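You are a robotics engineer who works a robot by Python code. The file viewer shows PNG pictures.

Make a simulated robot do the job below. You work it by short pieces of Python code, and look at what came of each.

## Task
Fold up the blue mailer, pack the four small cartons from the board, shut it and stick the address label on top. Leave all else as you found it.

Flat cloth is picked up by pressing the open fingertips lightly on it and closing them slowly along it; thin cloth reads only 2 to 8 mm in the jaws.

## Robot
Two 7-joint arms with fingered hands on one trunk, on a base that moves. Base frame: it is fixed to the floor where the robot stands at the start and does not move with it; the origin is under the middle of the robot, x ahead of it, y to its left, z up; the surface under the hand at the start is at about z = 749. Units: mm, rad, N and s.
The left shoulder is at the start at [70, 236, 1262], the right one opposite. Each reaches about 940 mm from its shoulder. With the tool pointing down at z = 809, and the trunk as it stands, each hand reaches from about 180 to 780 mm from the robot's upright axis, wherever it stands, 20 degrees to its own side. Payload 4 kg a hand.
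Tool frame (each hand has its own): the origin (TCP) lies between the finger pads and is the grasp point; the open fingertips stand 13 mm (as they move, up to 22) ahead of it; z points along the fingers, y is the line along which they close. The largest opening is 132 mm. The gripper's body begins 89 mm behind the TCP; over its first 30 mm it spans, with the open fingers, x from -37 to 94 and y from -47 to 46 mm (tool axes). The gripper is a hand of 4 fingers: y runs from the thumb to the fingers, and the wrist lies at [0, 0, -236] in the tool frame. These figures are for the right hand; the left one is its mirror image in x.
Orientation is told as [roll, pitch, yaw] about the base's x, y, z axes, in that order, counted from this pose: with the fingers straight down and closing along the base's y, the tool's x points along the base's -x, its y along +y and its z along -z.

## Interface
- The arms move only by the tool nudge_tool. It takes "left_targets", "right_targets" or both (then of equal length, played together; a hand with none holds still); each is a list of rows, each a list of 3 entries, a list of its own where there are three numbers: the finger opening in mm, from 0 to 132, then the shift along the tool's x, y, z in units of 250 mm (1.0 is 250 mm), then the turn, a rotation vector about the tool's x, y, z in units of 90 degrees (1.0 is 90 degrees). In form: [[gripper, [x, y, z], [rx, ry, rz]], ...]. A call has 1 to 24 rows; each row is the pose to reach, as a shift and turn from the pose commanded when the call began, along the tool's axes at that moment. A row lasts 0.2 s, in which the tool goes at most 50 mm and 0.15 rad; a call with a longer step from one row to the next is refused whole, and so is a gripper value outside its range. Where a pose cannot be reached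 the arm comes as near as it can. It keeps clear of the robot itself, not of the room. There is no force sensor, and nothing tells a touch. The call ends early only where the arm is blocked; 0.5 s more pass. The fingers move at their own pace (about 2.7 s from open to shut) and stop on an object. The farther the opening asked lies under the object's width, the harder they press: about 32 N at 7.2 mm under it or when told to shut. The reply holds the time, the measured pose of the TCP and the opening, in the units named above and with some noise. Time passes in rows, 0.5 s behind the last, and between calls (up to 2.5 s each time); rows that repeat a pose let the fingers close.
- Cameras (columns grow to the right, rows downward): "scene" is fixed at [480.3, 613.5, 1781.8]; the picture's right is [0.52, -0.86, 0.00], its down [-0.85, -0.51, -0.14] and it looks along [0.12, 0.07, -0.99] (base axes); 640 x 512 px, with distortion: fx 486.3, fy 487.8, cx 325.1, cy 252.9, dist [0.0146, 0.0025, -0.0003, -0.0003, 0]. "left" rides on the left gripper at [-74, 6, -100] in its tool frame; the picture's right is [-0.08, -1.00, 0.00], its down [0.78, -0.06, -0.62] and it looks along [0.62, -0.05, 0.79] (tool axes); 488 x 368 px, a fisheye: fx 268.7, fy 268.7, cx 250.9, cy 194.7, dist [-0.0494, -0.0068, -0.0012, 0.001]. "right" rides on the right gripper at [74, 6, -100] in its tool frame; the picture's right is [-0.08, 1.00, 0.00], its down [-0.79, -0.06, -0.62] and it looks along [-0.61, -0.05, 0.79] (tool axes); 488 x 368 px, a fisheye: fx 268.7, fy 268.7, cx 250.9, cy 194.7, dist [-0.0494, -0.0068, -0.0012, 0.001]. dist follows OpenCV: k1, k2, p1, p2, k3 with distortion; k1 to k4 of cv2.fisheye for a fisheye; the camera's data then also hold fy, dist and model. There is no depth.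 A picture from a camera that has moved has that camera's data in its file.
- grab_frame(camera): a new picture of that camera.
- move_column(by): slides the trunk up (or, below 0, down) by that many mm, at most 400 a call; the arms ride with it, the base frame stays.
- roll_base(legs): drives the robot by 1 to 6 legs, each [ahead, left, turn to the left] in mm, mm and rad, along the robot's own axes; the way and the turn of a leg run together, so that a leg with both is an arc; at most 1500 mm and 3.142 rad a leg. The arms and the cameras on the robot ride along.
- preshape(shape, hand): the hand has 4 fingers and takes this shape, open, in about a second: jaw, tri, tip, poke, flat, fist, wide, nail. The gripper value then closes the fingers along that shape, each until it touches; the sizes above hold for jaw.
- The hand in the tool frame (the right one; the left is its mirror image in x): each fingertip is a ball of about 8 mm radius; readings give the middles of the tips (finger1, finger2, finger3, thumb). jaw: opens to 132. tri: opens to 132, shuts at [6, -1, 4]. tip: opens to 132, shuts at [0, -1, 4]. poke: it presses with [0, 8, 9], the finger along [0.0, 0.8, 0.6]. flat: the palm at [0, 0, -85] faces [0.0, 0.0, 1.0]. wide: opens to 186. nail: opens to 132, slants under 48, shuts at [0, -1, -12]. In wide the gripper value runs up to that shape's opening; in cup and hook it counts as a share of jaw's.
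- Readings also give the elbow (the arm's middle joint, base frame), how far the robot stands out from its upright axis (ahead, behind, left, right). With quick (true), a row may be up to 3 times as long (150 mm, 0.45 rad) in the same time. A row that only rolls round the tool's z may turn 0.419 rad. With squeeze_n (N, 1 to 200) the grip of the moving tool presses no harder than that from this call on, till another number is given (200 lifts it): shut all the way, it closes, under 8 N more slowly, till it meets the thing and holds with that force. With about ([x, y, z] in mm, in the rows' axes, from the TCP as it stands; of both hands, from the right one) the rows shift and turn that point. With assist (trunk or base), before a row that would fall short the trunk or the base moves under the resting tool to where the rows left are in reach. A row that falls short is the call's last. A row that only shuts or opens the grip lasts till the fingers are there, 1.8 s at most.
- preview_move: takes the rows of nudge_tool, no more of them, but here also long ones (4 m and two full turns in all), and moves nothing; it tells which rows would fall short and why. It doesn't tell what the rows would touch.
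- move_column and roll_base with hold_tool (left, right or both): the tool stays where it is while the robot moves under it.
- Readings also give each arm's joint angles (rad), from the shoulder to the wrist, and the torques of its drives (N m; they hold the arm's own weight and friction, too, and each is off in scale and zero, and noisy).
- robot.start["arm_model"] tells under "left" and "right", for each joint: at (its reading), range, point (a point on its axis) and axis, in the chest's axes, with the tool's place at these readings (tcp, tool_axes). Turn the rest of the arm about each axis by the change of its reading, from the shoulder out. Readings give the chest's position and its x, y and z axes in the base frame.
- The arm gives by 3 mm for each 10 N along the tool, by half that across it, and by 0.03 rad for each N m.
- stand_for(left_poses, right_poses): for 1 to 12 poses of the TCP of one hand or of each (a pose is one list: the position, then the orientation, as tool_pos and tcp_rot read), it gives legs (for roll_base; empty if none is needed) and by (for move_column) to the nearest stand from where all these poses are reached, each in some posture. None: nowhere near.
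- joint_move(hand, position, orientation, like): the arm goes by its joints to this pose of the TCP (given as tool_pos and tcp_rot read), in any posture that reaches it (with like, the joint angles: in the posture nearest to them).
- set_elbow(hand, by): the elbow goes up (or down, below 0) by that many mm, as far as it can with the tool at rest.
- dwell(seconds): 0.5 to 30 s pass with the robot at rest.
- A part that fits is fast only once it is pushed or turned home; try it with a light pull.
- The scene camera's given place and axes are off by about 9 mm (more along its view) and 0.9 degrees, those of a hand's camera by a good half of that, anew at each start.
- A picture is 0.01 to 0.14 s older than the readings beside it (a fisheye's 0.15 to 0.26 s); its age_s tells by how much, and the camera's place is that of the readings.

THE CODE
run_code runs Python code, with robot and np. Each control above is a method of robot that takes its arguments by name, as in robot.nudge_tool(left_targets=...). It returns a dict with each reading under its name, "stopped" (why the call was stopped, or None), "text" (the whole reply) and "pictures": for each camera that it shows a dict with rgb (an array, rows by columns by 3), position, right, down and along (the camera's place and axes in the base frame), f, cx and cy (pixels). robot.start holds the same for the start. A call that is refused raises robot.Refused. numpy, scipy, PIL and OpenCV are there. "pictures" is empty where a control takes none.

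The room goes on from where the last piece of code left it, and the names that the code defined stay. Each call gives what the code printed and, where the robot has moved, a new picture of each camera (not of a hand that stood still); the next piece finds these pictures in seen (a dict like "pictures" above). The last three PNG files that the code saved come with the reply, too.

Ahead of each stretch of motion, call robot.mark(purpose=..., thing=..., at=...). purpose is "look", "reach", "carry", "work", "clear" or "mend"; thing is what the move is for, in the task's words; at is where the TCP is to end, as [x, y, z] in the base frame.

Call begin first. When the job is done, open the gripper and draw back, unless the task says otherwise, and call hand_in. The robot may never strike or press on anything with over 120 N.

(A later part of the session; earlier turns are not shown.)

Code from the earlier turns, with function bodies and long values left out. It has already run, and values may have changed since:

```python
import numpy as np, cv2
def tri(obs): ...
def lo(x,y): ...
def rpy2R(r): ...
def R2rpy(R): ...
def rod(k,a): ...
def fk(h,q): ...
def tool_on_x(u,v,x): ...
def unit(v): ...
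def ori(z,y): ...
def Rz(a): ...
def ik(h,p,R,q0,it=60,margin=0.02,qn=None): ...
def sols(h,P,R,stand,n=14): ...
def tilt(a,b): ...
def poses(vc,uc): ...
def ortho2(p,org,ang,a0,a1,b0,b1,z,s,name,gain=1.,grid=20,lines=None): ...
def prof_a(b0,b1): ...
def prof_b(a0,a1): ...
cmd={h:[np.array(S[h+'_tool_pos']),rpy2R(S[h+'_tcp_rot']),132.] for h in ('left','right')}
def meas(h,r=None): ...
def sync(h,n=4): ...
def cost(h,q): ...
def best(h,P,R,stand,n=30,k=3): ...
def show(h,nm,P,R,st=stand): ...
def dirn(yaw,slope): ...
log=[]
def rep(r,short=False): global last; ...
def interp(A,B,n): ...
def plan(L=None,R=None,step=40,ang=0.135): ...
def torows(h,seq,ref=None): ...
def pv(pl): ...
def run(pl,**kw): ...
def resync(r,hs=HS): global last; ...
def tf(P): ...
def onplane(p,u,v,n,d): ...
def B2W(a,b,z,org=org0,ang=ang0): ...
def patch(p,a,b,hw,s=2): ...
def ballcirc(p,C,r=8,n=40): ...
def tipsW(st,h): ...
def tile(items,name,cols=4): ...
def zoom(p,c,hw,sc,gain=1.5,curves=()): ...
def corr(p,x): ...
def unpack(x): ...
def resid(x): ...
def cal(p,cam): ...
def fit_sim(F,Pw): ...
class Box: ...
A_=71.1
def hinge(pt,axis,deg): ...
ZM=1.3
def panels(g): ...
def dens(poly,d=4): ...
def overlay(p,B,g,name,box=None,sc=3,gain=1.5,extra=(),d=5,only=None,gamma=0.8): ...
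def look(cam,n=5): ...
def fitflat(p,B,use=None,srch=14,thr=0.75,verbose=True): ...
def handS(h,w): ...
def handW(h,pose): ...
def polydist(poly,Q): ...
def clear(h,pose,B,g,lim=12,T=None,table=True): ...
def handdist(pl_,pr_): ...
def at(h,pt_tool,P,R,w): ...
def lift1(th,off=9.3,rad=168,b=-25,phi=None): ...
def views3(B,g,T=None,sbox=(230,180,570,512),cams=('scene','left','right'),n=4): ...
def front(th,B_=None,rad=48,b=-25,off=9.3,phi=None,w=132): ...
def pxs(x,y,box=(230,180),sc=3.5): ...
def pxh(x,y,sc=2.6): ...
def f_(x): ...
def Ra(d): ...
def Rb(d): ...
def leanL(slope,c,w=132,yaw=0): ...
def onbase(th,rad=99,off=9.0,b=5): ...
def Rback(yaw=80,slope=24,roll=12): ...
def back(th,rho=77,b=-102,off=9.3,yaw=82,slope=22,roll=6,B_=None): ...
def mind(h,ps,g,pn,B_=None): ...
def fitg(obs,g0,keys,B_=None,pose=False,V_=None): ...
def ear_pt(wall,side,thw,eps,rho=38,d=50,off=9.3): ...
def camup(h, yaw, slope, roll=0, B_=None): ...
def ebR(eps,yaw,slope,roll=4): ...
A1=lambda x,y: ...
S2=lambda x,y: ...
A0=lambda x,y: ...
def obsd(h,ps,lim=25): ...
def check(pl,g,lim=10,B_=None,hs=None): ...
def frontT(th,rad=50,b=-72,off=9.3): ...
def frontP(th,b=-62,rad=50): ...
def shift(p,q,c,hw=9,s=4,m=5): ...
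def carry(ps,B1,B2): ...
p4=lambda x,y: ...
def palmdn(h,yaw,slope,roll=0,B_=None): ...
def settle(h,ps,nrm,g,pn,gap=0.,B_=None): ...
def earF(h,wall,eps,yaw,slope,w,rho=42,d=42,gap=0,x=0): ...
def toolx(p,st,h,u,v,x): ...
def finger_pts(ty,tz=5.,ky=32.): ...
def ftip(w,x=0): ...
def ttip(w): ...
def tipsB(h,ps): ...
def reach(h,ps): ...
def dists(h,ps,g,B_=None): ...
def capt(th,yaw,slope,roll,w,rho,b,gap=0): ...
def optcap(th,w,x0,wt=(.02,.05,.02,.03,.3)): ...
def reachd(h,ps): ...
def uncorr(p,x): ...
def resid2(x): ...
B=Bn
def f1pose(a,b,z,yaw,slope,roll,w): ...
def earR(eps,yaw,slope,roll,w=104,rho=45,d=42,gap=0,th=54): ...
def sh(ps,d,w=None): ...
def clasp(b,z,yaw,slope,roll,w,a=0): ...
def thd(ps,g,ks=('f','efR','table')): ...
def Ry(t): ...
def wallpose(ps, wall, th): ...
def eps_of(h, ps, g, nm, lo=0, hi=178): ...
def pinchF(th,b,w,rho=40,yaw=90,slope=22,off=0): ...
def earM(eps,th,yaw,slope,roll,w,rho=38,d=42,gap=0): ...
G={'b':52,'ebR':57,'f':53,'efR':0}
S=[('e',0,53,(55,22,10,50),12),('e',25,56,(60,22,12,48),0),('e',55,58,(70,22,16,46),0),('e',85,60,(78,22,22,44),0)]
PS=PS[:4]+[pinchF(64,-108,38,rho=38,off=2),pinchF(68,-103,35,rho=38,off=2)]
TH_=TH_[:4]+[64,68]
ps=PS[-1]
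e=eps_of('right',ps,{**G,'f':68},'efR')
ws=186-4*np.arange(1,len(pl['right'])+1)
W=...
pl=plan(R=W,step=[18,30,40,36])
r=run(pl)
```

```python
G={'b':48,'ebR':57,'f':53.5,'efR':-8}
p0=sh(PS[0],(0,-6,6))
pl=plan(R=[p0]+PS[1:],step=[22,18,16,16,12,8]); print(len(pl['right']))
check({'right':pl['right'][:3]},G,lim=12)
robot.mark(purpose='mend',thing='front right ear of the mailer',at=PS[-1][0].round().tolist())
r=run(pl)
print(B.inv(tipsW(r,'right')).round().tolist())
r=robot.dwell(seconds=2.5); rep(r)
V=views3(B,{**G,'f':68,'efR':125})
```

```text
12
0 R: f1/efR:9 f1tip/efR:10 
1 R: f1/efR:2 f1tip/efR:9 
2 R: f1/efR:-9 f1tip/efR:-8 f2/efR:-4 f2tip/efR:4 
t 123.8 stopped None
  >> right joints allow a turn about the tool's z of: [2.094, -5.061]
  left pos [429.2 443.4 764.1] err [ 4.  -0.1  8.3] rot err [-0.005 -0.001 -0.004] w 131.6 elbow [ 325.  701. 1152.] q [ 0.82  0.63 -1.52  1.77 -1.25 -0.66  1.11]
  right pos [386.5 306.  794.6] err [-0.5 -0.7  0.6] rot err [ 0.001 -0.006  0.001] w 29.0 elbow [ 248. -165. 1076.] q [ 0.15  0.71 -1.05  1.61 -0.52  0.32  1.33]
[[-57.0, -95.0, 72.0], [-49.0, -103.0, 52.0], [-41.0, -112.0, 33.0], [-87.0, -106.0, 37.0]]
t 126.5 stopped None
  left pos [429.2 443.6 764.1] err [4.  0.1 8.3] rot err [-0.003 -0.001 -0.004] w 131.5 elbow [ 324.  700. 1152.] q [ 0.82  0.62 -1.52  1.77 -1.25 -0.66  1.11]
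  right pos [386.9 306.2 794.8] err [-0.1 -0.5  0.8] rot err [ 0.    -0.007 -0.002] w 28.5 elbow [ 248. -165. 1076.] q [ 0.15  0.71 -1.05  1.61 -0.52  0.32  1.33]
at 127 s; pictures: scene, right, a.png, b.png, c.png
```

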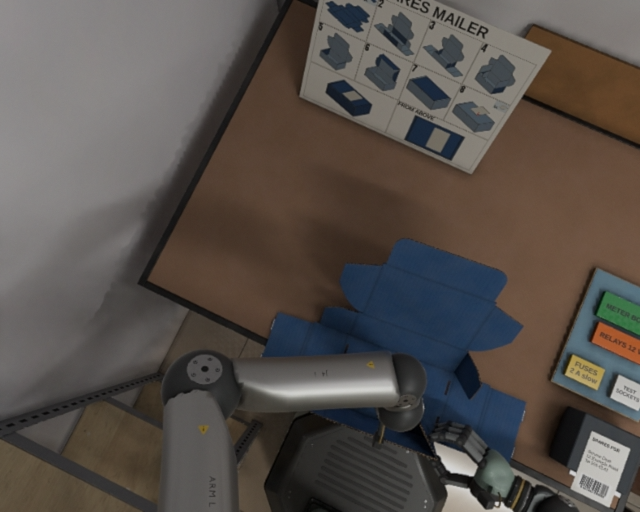

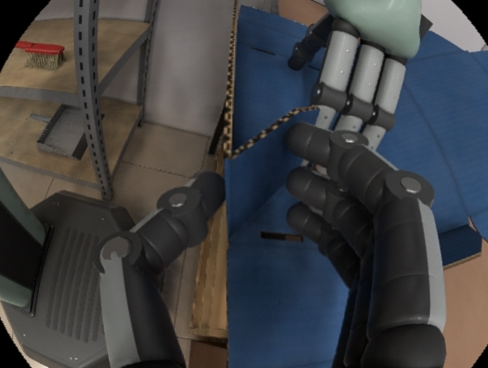

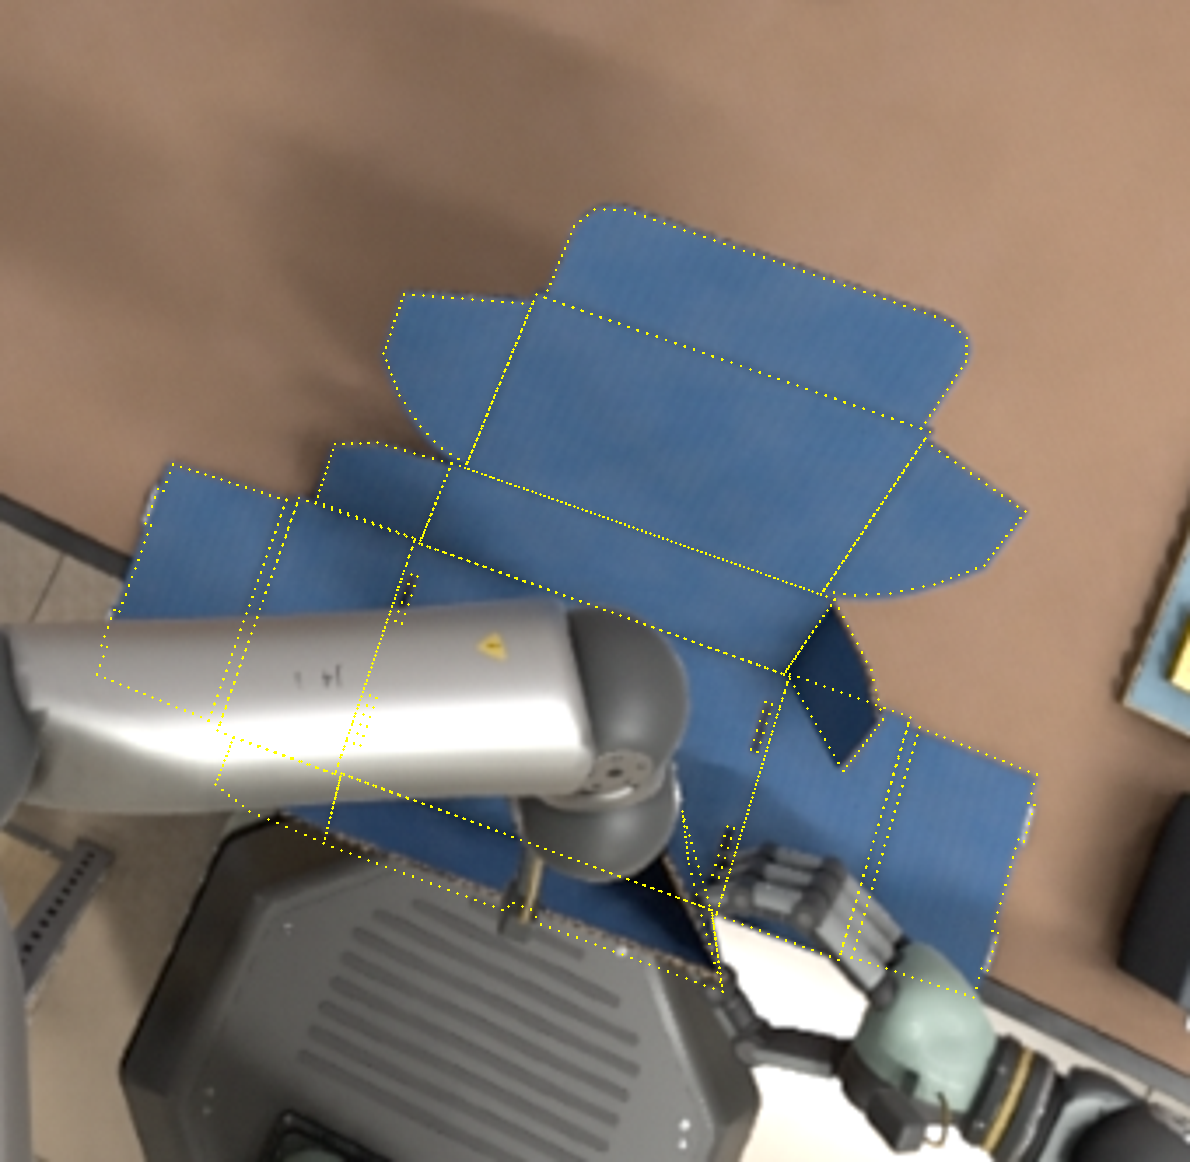

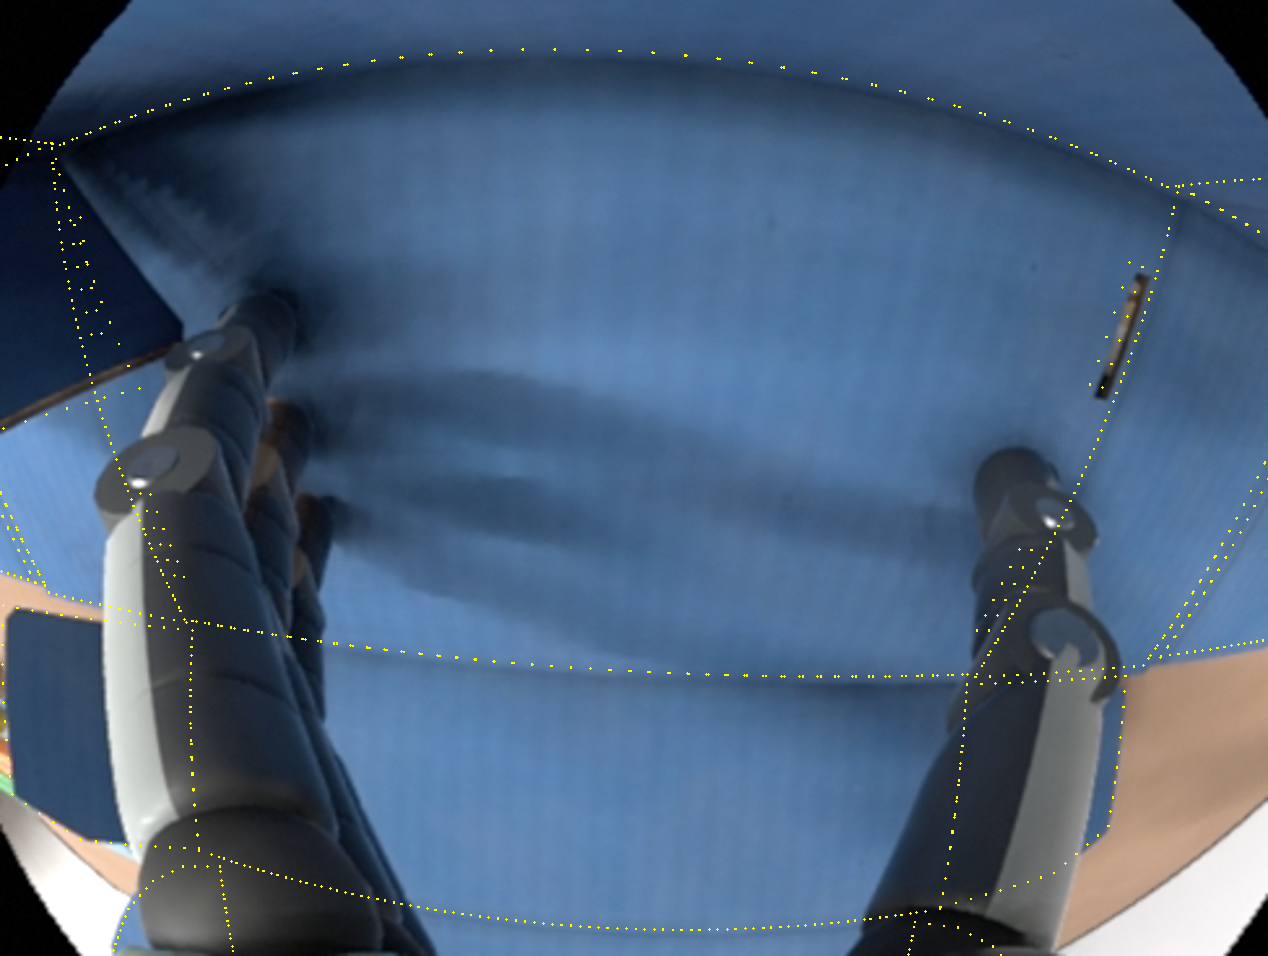

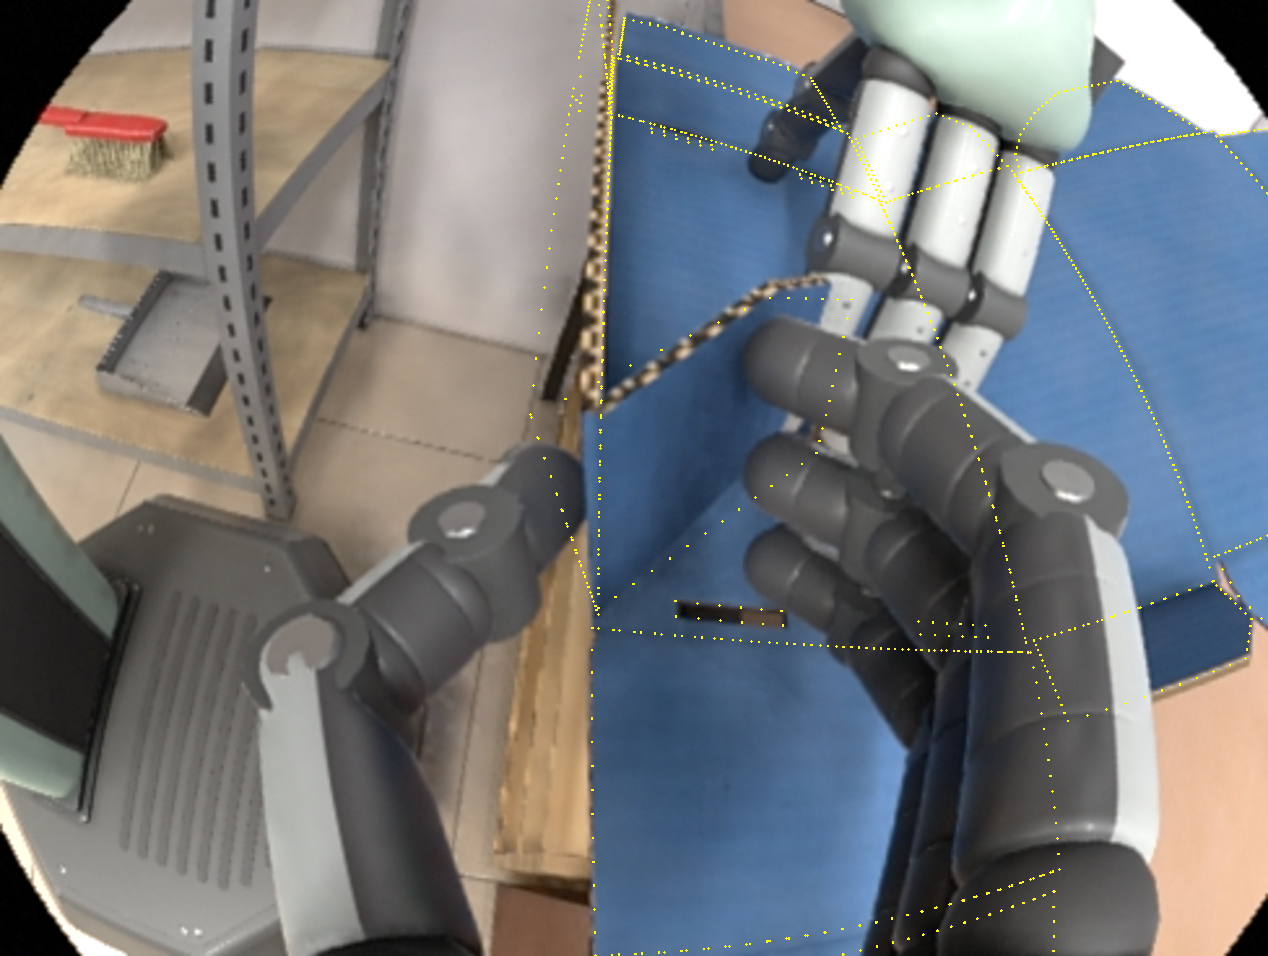

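```python
G={'b':48,'ebR':57,'f':54,'efR':70}
CS=[(46,98,21,-45,118,69.5,-102),(56,104,22,-39,140,63.5,-101),(66,109,23.5,-33,165,60,-100),(75,112,25,-27,186,58,-99)]
CP=[capt(*c) for c in CS]
for c,ps in zip(CS,CP):
    print(c[:2],B.inv(ps[0]).round(),tipsB('right',ps),'\n    ',clear('right',ps,B,{**G,'b':c[0]},lim=8),'| th',[thd((ps[0],ps[1],min(ps[2],w_)),{**G,'b':c[0],'efR':e})[1] for w_ in (186,140) for e in (70,40)],obsd('right',ps),reach('right',ps)[:2])
ent=(CP[0][0]-58*CP[0][1][:,2]+[0,0,-13],CP[0][1],118)
W=[(B.p(-80,-140,48),camup('right',82,22,20),55),(B.p(-72,-182,76),camup('right',86,23,5),80),(B.p(25,-187,98),camup('right',95,22,-36),112),ent,CP[0]]
pl=plan(R=W+CP[1:],step=[20,30,40,35,22]+[9,9,9]); print(len(pl['right']),[round(p[2]) for p in pl['right']])
check({'right':pl['right'][:14]},G,lim=12)
pv(pl)
```

```text
(46, 98) [  65. -104.   73.] {'f1tip': [129.0, -102.0, 42.0], 'f2tip': [114.0, -110.0, 27.0], 'f3tip': [99.0, -118.0, 11.0], 'thtip': [14.0, -90.0, 117.0]} 
     f1/wR:-3 f1/b:0 f1/ebR:0 f2/b:2 f2/ebR:2 f1/l:3 f3tip/table:3 | th [74.7, 102.9, 74.7, 102.9]  (612, 0.0001)
(56, 104) [  44. -110.   75.] {'f1tip': [119.0, -101.0, 45.0], 'f2tip': [107.0, -111.0, 29.0], 'f3tip': [94.0, -121.0, 12.0], 'thtip': [-21.0, -106.0, 122.0]} 
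     f1/wR:-2 f1/ebR:0 f1/b:0 f2/b:3 f2/ebR:3 f1/l:4 f3tip/table:4 | th [48.7, 78.3, 48.7, 78.3]  (613, 0.0001)
(66, 109) [  23. -113.   74.] {'f1tip': [112.0, -100.0, 49.0], 'f2tip': [103.0, -111.0, 31.0], 'f3tip': [93.0, -123.0, 13.0], 'thtip': [-55.0, -126.0, 123.0]} 
     f1/wR:-3 f1/b:0 f1/ebR:0 f2/b:4 f2/ebR:4 f1/l:5 f3tip/table:5 | th [30.7, 54.4, 26.2, 55.0]  (610, 0.0)
(75, 112) [   7. -116.   69.] {'f1tip': [108.0, -99.0, 51.0], 'f2tip': [102.0, -111.0, 33.0], 'f3tip': [95.0, -123.0, 14.0], 'thtip': [-81.0, -144.0, 117.0]} 
     f1/wR:-4 f1/ebR:0 f1/b:0 f1/l:6 f2/ebR:6 f2/b:6 f3tip/table:6 | th [27.1, 34.4, 9.9, 32.3]  (605, 0.0)
22 [45, 55, 68, 80, 86, 93, 99, 106, 112, 115, 118, 118, 118, 118, 125, 133, 140, 148, 157, 165, 176, 186]
0 R: f3/efR:-9 f2/efR:-7 f3tip/efR:-5 thtip/f:0 wrist/label:23
1 R: f2tip/efR:-8 f1/efR:-7 f2/efR:-5 f1tip/efR:0 
2 R: f1tip/efR:9 f2tip/efR:11 
10 R: f3tip/table:11 
11 R: f3tip/table:9 f3/table:11 f1/wR:12 
12 R: f1/wR:5 f3tip/table:6 f1tip/b:8 f1tip/ebR:8 
13 R: f1/wR:-2 f1/b:2 f1/ebR:3 f3tip/table:3 
22 rows; every row is in reach
right fingertips at the last pose, as now bent (base frame): [[482.0, 337.0, 825.0], [479.0, 323.0, 807.0], [476.0, 310.0, 788.0], [442.0, 307.0, 826.0]]
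at 127 s; pictures: scene
```

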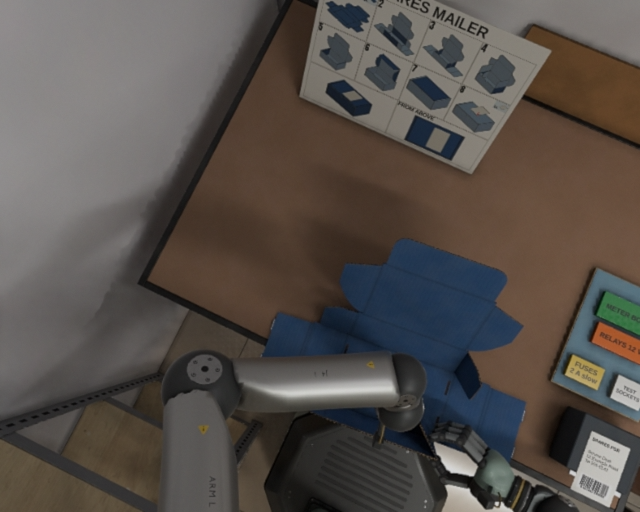

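```python
check({'right':pl['right'][3:13]},{**G,'efR':35},lim=12)
robot.mark(purpose='reach',thing='back wall of the mailer',at=CP[0][0].round().tolist())
r=run({'right':pl['right'][:13]})
S1=look('scene',3); overlay(S1,B,G,'d.png',box=(380,340,560,512),sc=5,gain=1.6)
print(B.inv(tipsW(r,'right')).round().tolist())
S2=look('right',3); overlay(S2,B,G,'e.png',sc=2.6,gain=1.6)
```

```text
7 R: f3tip/table:11 
8 R: f3tip/table:9 f3/table:11 f1/wR:12 
9 R: f1/wR:5 f3tip/table:6 f1tip/b:8 f1tip/ebR:8 
t 129.8 stopped None
  >> right joints allow a turn about the tool's z of: [0.873, -6.283]
  left pos [429.3 443.4 764.1] err [ 4.1 -0.1  8.3] rot err [-0.003 -0.001 -0.004] w 131.7 elbow [ 324.  700. 1152.] q [ 0.82  0.62 -1.52  1.77 -1.25 -0.66  1.11]
  right pos [525.6 316.6 823.6] err [ 1.4 -1.8 -0.9] rot err [ 0.001 -0.005  0.005] w 110.9 elbow [ 396.  -53. 1102.] q [ 0.66  0.4  -1.06  0.96 -1.15  0.54  2.27]
[[134.0, -122.0, 43.0], [117.0, -129.0, 29.0], [102.0, -137.0, 14.0], [18.0, -112.0, 116.0]]
at 130 s; pictures: scene, right, d.png, e.png
```

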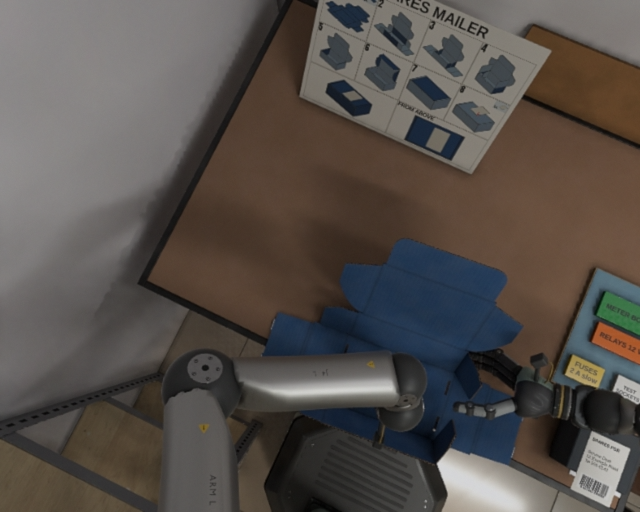

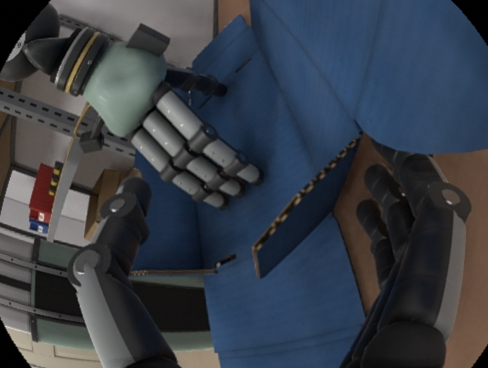

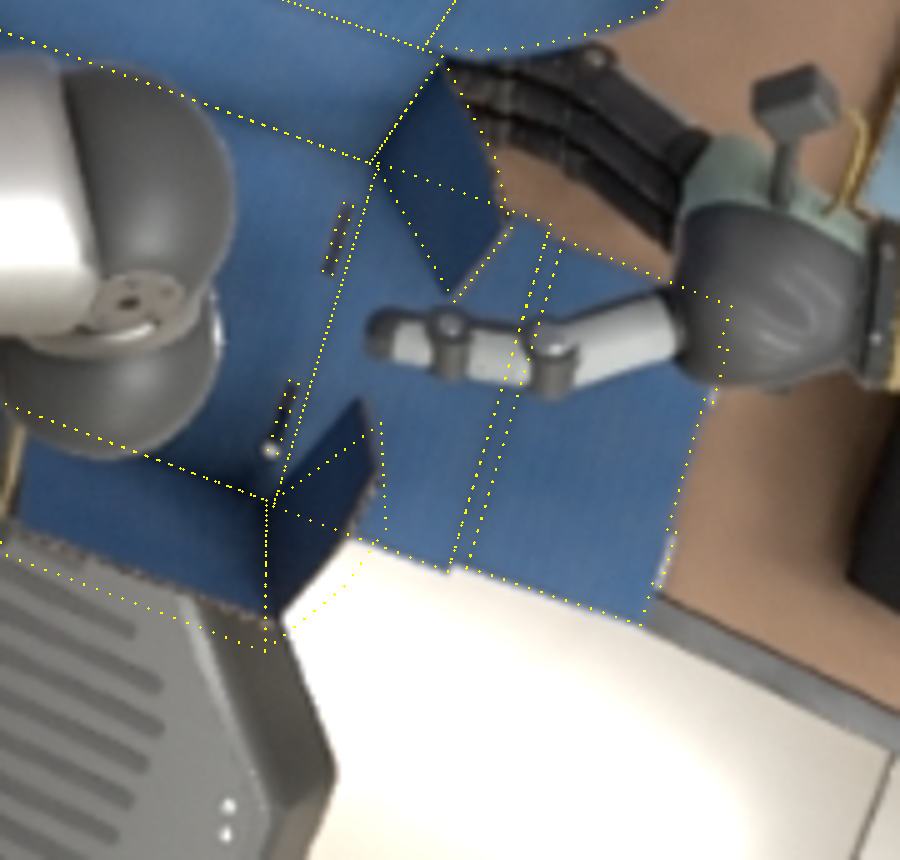

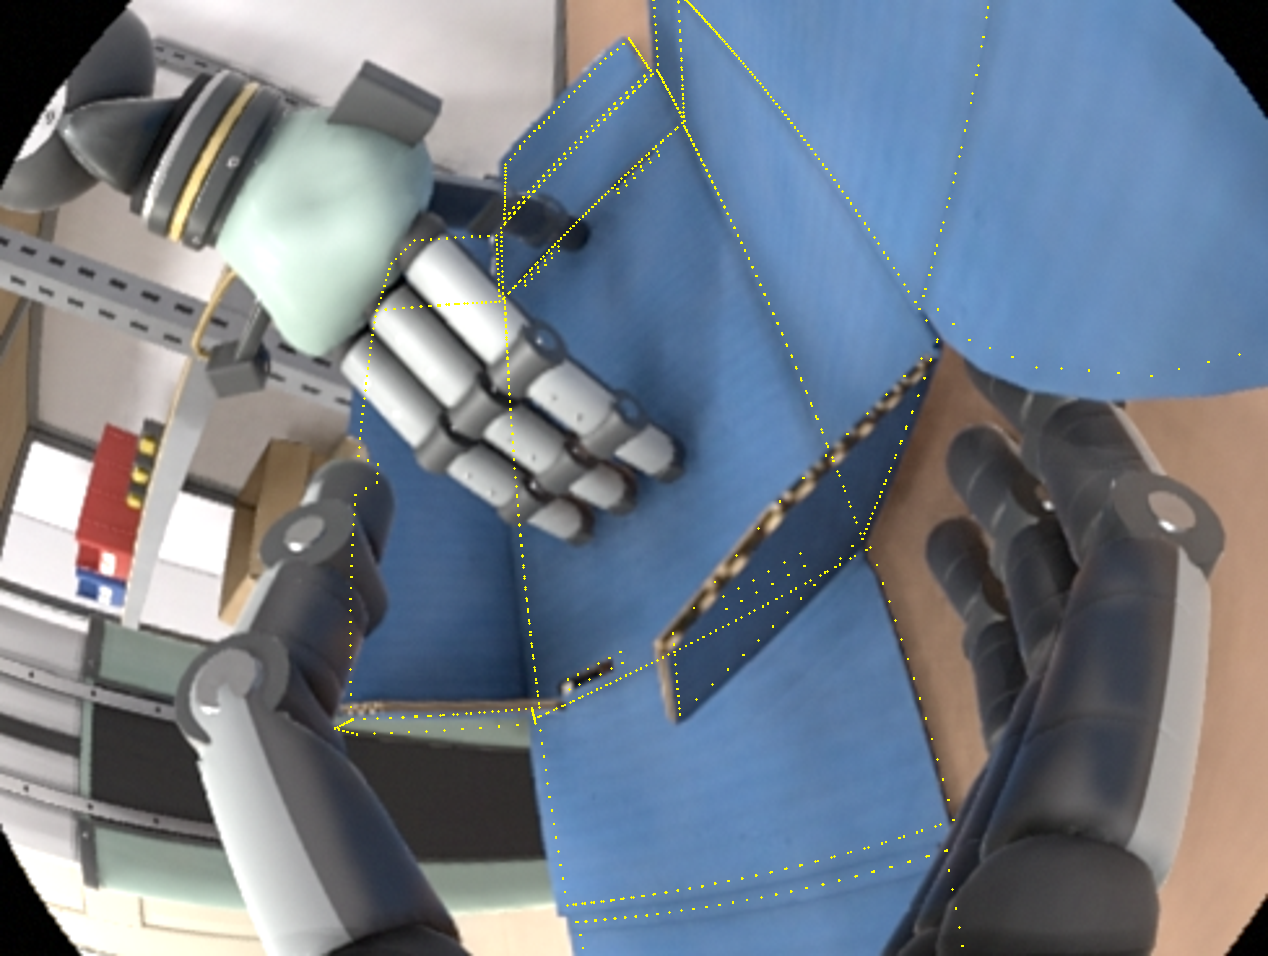

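```python
G={'b':48,'ebR':57,'f':66,'efR':78}
CS=[(46,98,21,-45,130,69.5,-102),(56,103,22,-39,146,63.5,-101),(66,107,23.5,-32,164,60,-100),(76,110,25,-24,180,58,-99),(85,110,26.5,-13,186,56,-99),(90,106,28,-3,186,55,-100),(92,99,28.5,2,186,54,-101),(92,94,28.5,3,186,54,-101),(92,90,28.5,3,186,54,-101),(92,87,28.5,3,186,54,-101)]
CP=[capt(*c) for c in CS]
for c,ps in zip(CS,CP):
    print(c[:2],B.inv(ps[0]).round(),tipsB('right',ps)['thtip'],'| th',thd(ps,{**G,'b':c[0]}),thd((ps[0],ps[1],ps[2]-22),{**G,'b':c[0]}),obsd('right',ps),reach('right',ps)[:2])
pl=plan(R=CP[:8],step=[10,8,8,8,8,8,8,8]); print(len(pl['right']),[round(p[2]) for p in pl['right']])
robot.mark(purpose='work',thing='back and front walls of the mailer',at=CP[7][0].round().tolist())
r=run(pl)
print(B.inv(tipsW(r,'right')).round().tolist(), r['right_fingertips'])
V=views3(B,{**G,'b':85})
```

```text
(46, 98) [  62. -104.   75.] [7.0, -89.0, 123.0] | th [111.6, 59.4, 115.4] [115.8, 59.8, 107.9]  (609, 0.0)
(56, 103) [  42. -107.   76.] [-25.0, -104.0, 125.0] | th [85.3, 41.0, 116.8] [87.4, 38.5, 108.4]  (608, 0.0)
(66, 107) [  23. -111.   72.] [-55.0, -122.0, 120.0] | th [59.7, 28.5, 112.2] [59.2, 22.9, 103.8]  (604, 0.0)
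(76, 110) [   6. -116.   65.] [-82.0, -143.0, 108.0] | th [41.9, 27.5, 100.3] [36.2, 14.5, 94.4]  (601, 0.0)
(85, 110) [  -5. -123.   50.] [-99.0, -160.0, 77.0] | th [36.3, 34.3, 74.0] [29.1, 24.4, 70.6]  (598, 0.0001)
(90, 106) [  -8. -125.   35.] [-104.0, -163.0, 46.0] | th [40.2, 40.2, 49.3] [30.8, 30.6, 46.5] wrist/disp:21 (588, 0.0003)
(92, 99) [  -8. -118.   27.] [-107.0, -148.0, 30.0] | th [29.7, 29.7, 38.9] [19.4, 19.4, 36.4] wrist/disp:15 (570, 0.0001)
(92, 94) [  -6. -110.   25.] [-107.0, -132.0, 27.0] | th [16.9, 16.9, 38.0] [8.0, 8.0, 35.6] wrist/disp:15 (556, 0.0001)
(92, 90) [  -3. -103.   25.] [-106.0, -118.0, 27.0] | th [5.1, 5.1, 38.8] [-2.6, -2.6, 36.2] wrist/disp:17 (545, 0.0001)
(92, 87) [ -1. -98.  25.] [-104.0, -107.0, 27.0] | th [-3.4, -3.4, 39.3] [-10.0, -10.0, 36.5] wrist/disp:20 (537, 0.0003)
20 [124, 130, 135, 141, 146, 152, 158, 164, 169, 175, 180, 182, 184, 186, 186, 186, 186, 186, 186, 186]
t 134.4 stopped None
  >> right joints allow a turn about the tool's z of: [1.745, -5.411]
  left pos [429.4 443.3 764. ] err [ 4.2 -0.2  8.2] rot err [-0.004 -0.003 -0.005] w 131.4 elbow [ 323.  703. 1150.] q [ 0.82  0.63 -1.52  1.77 -1.25 -0.66  1.11]
  right pos [450.3 314.5 774.6] err [ 0.5 -1.5  0.2] rot err [ 0.004  0.002 -0.004] w 184.6 elbow [ 341. -111. 1088.] q [ 0.49  0.57 -1.19  1.34 -0.79  0.34  1.66]
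[[93.0, -101.0, 56.0], [97.0, -113.0, 35.0], [100.0, -125.0, 15.0], [-106.0, -135.0, 28.0]] [[23.9, 100.0, -10.9], [-0.3, 102.1, -12.1], [-23.8, 103.0, -13.4], [-0.4, -102.4, -15.9]]
at 134 s; pictures: scene, right, a.png, b.png, c.png
```

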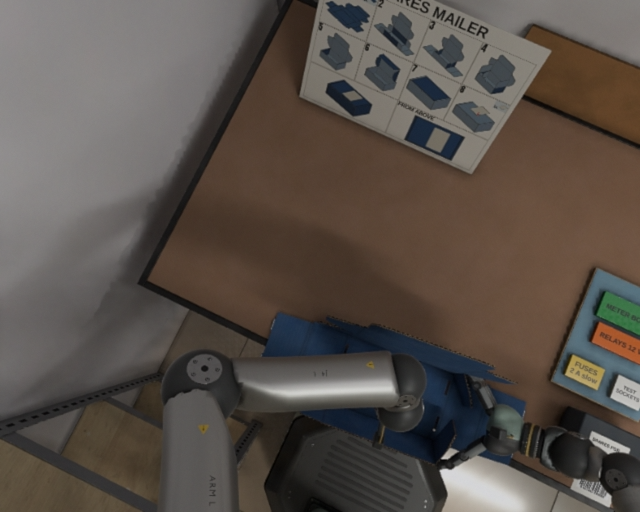

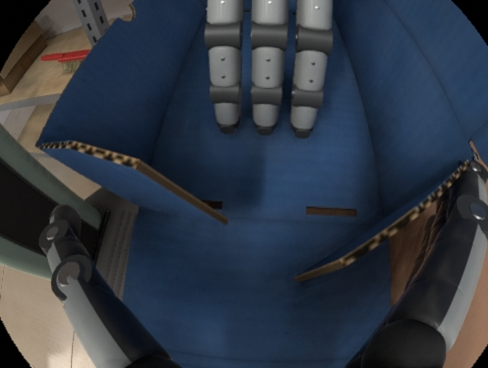

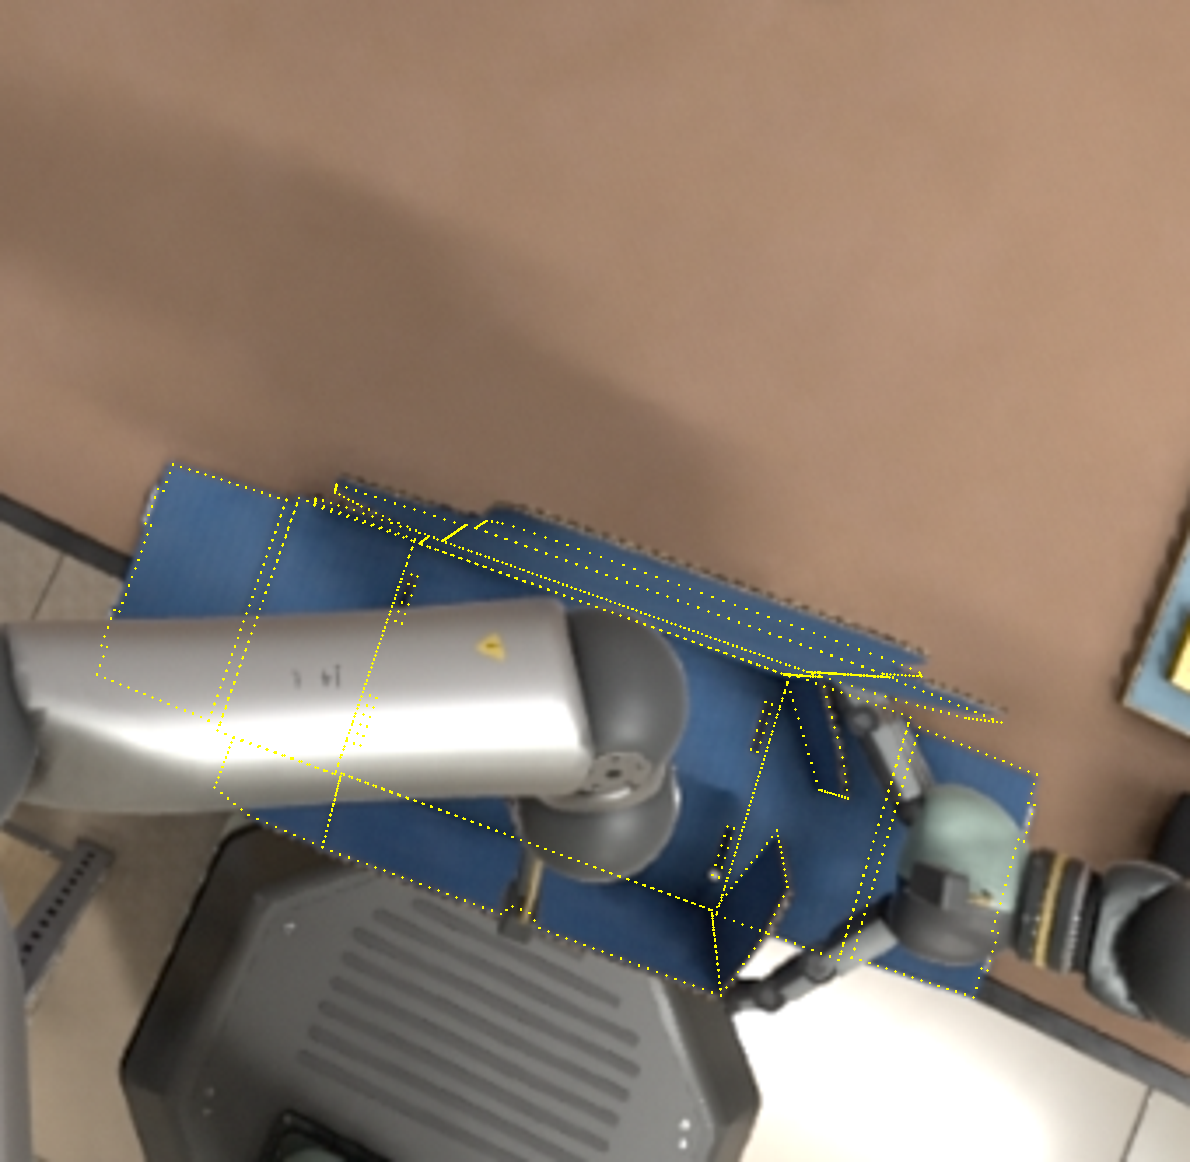

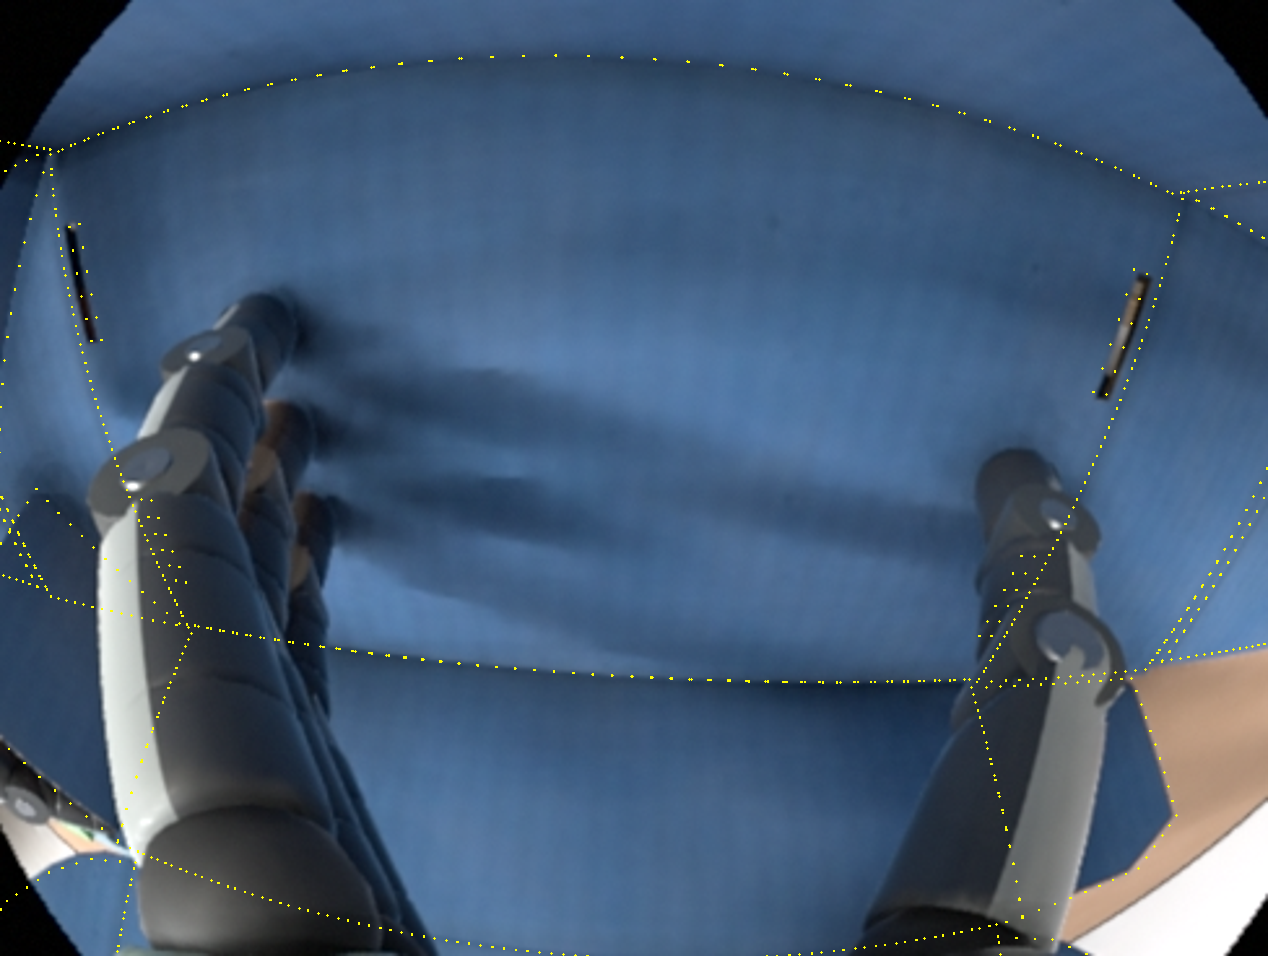

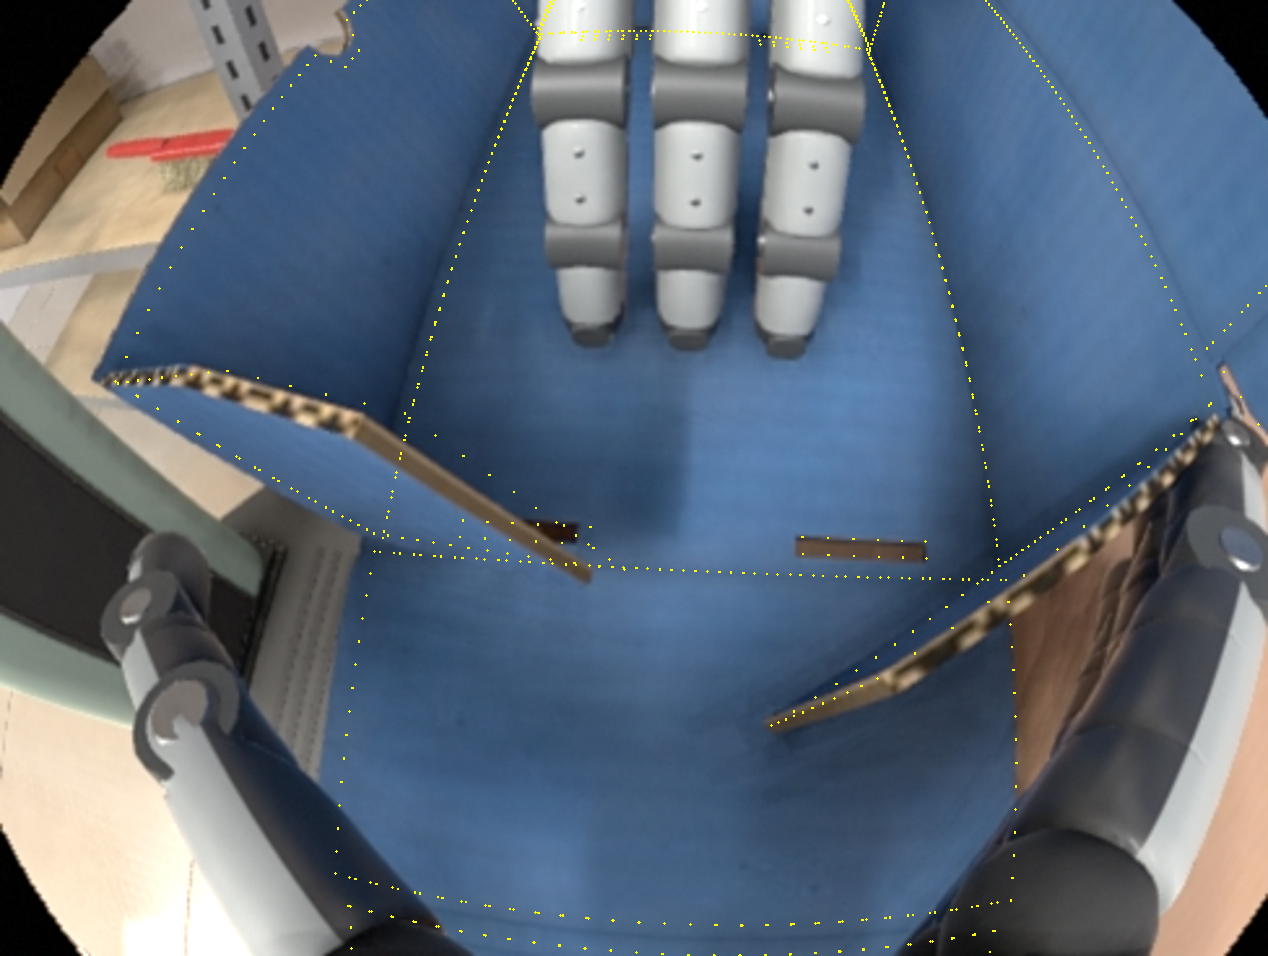

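```python
c1=capt(92,88.5,28.5,2,186,55,-101)
c1=sh(c1,(-2,0,1))
c2=clasp(-101,35,90,27.5,1,150); 
for ps in (c1,c2): print(B.inv(ps[0]).round(),tipsB('right',ps),obsd('right',ps),handdist(cmd['left'],ps))
pl=plan(R=[c1,(c1[0]*.5+c2[0]*.5,interp(c1,c2,2)[0][1],166),(c2[0],c2[1],146)],step=[5,3,3])
pl['right']+=[(c2[0],c2[1],140)]*2
robot.mark(purpose='work',thing='front and back walls of the mailer',at=c2[0].round().tolist())
r=run(pl,squeeze_n=18)
print(B.inv(tipsW(r,'right')).round().tolist(), r['right_fingertips'])
V=views3(B,{**G,'b':90,'f':90,'efR':72})
```

```text
[  -4. -100.   29.] {'f1tip': [96.0, -101.0, 58.0], 'f2tip': [97.0, -112.0, 38.0], 'f3tip': [97.0, -123.0, 18.0], 'thtip': [-107.0, -111.0, 32.0]} wrist/disp:22 ('f3', 'f1', 79)
[   1. -100.   34.] {'f1tip': [84.0, -89.0, 56.0], 'f2tip': [84.0, -99.0, 36.0], 'f3tip': [84.0, -110.0, 15.0], 'thtip': [-84.0, -103.0, 34.0]} wrist/disp:23 ('f1', 'thtip', 61)
t 136.8 stopped None
  >> right joints allow a turn about the tool's z of: [1.571, -5.585]
  left pos [428.  440.8 762.7] err [ 2.8 -2.7  6.9] rot err [-0.002 -0.    -0.005] w 131.1 elbow [ 324.  703. 1152.] q [ 0.82  0.62 -1.52  1.77 -1.25 -0.66  1.11]
  right pos [454.3 326.7 783.8] err [ 0.  -0.6  0.1] rot err [ 0.004  0.002 -0.001] w 174.5 elbow [ 330. -115. 1080.] q [ 0.44  0.57 -1.14  1.39 -0.74  0.3   1.74]
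[[98.0, -97.0, 60.0], [94.0, -105.0, 39.0], [95.0, -117.0, 19.0], [-94.0, -110.0, 38.0]] [[23.0, 97.0, -8.9], [0.3, 93.1, -6.4], [-23.1, 93.8, -7.4], [0.0, -95.1, -9.7]]
at 137 s; pictures: scene, right, a.png, b.png, c.png
```

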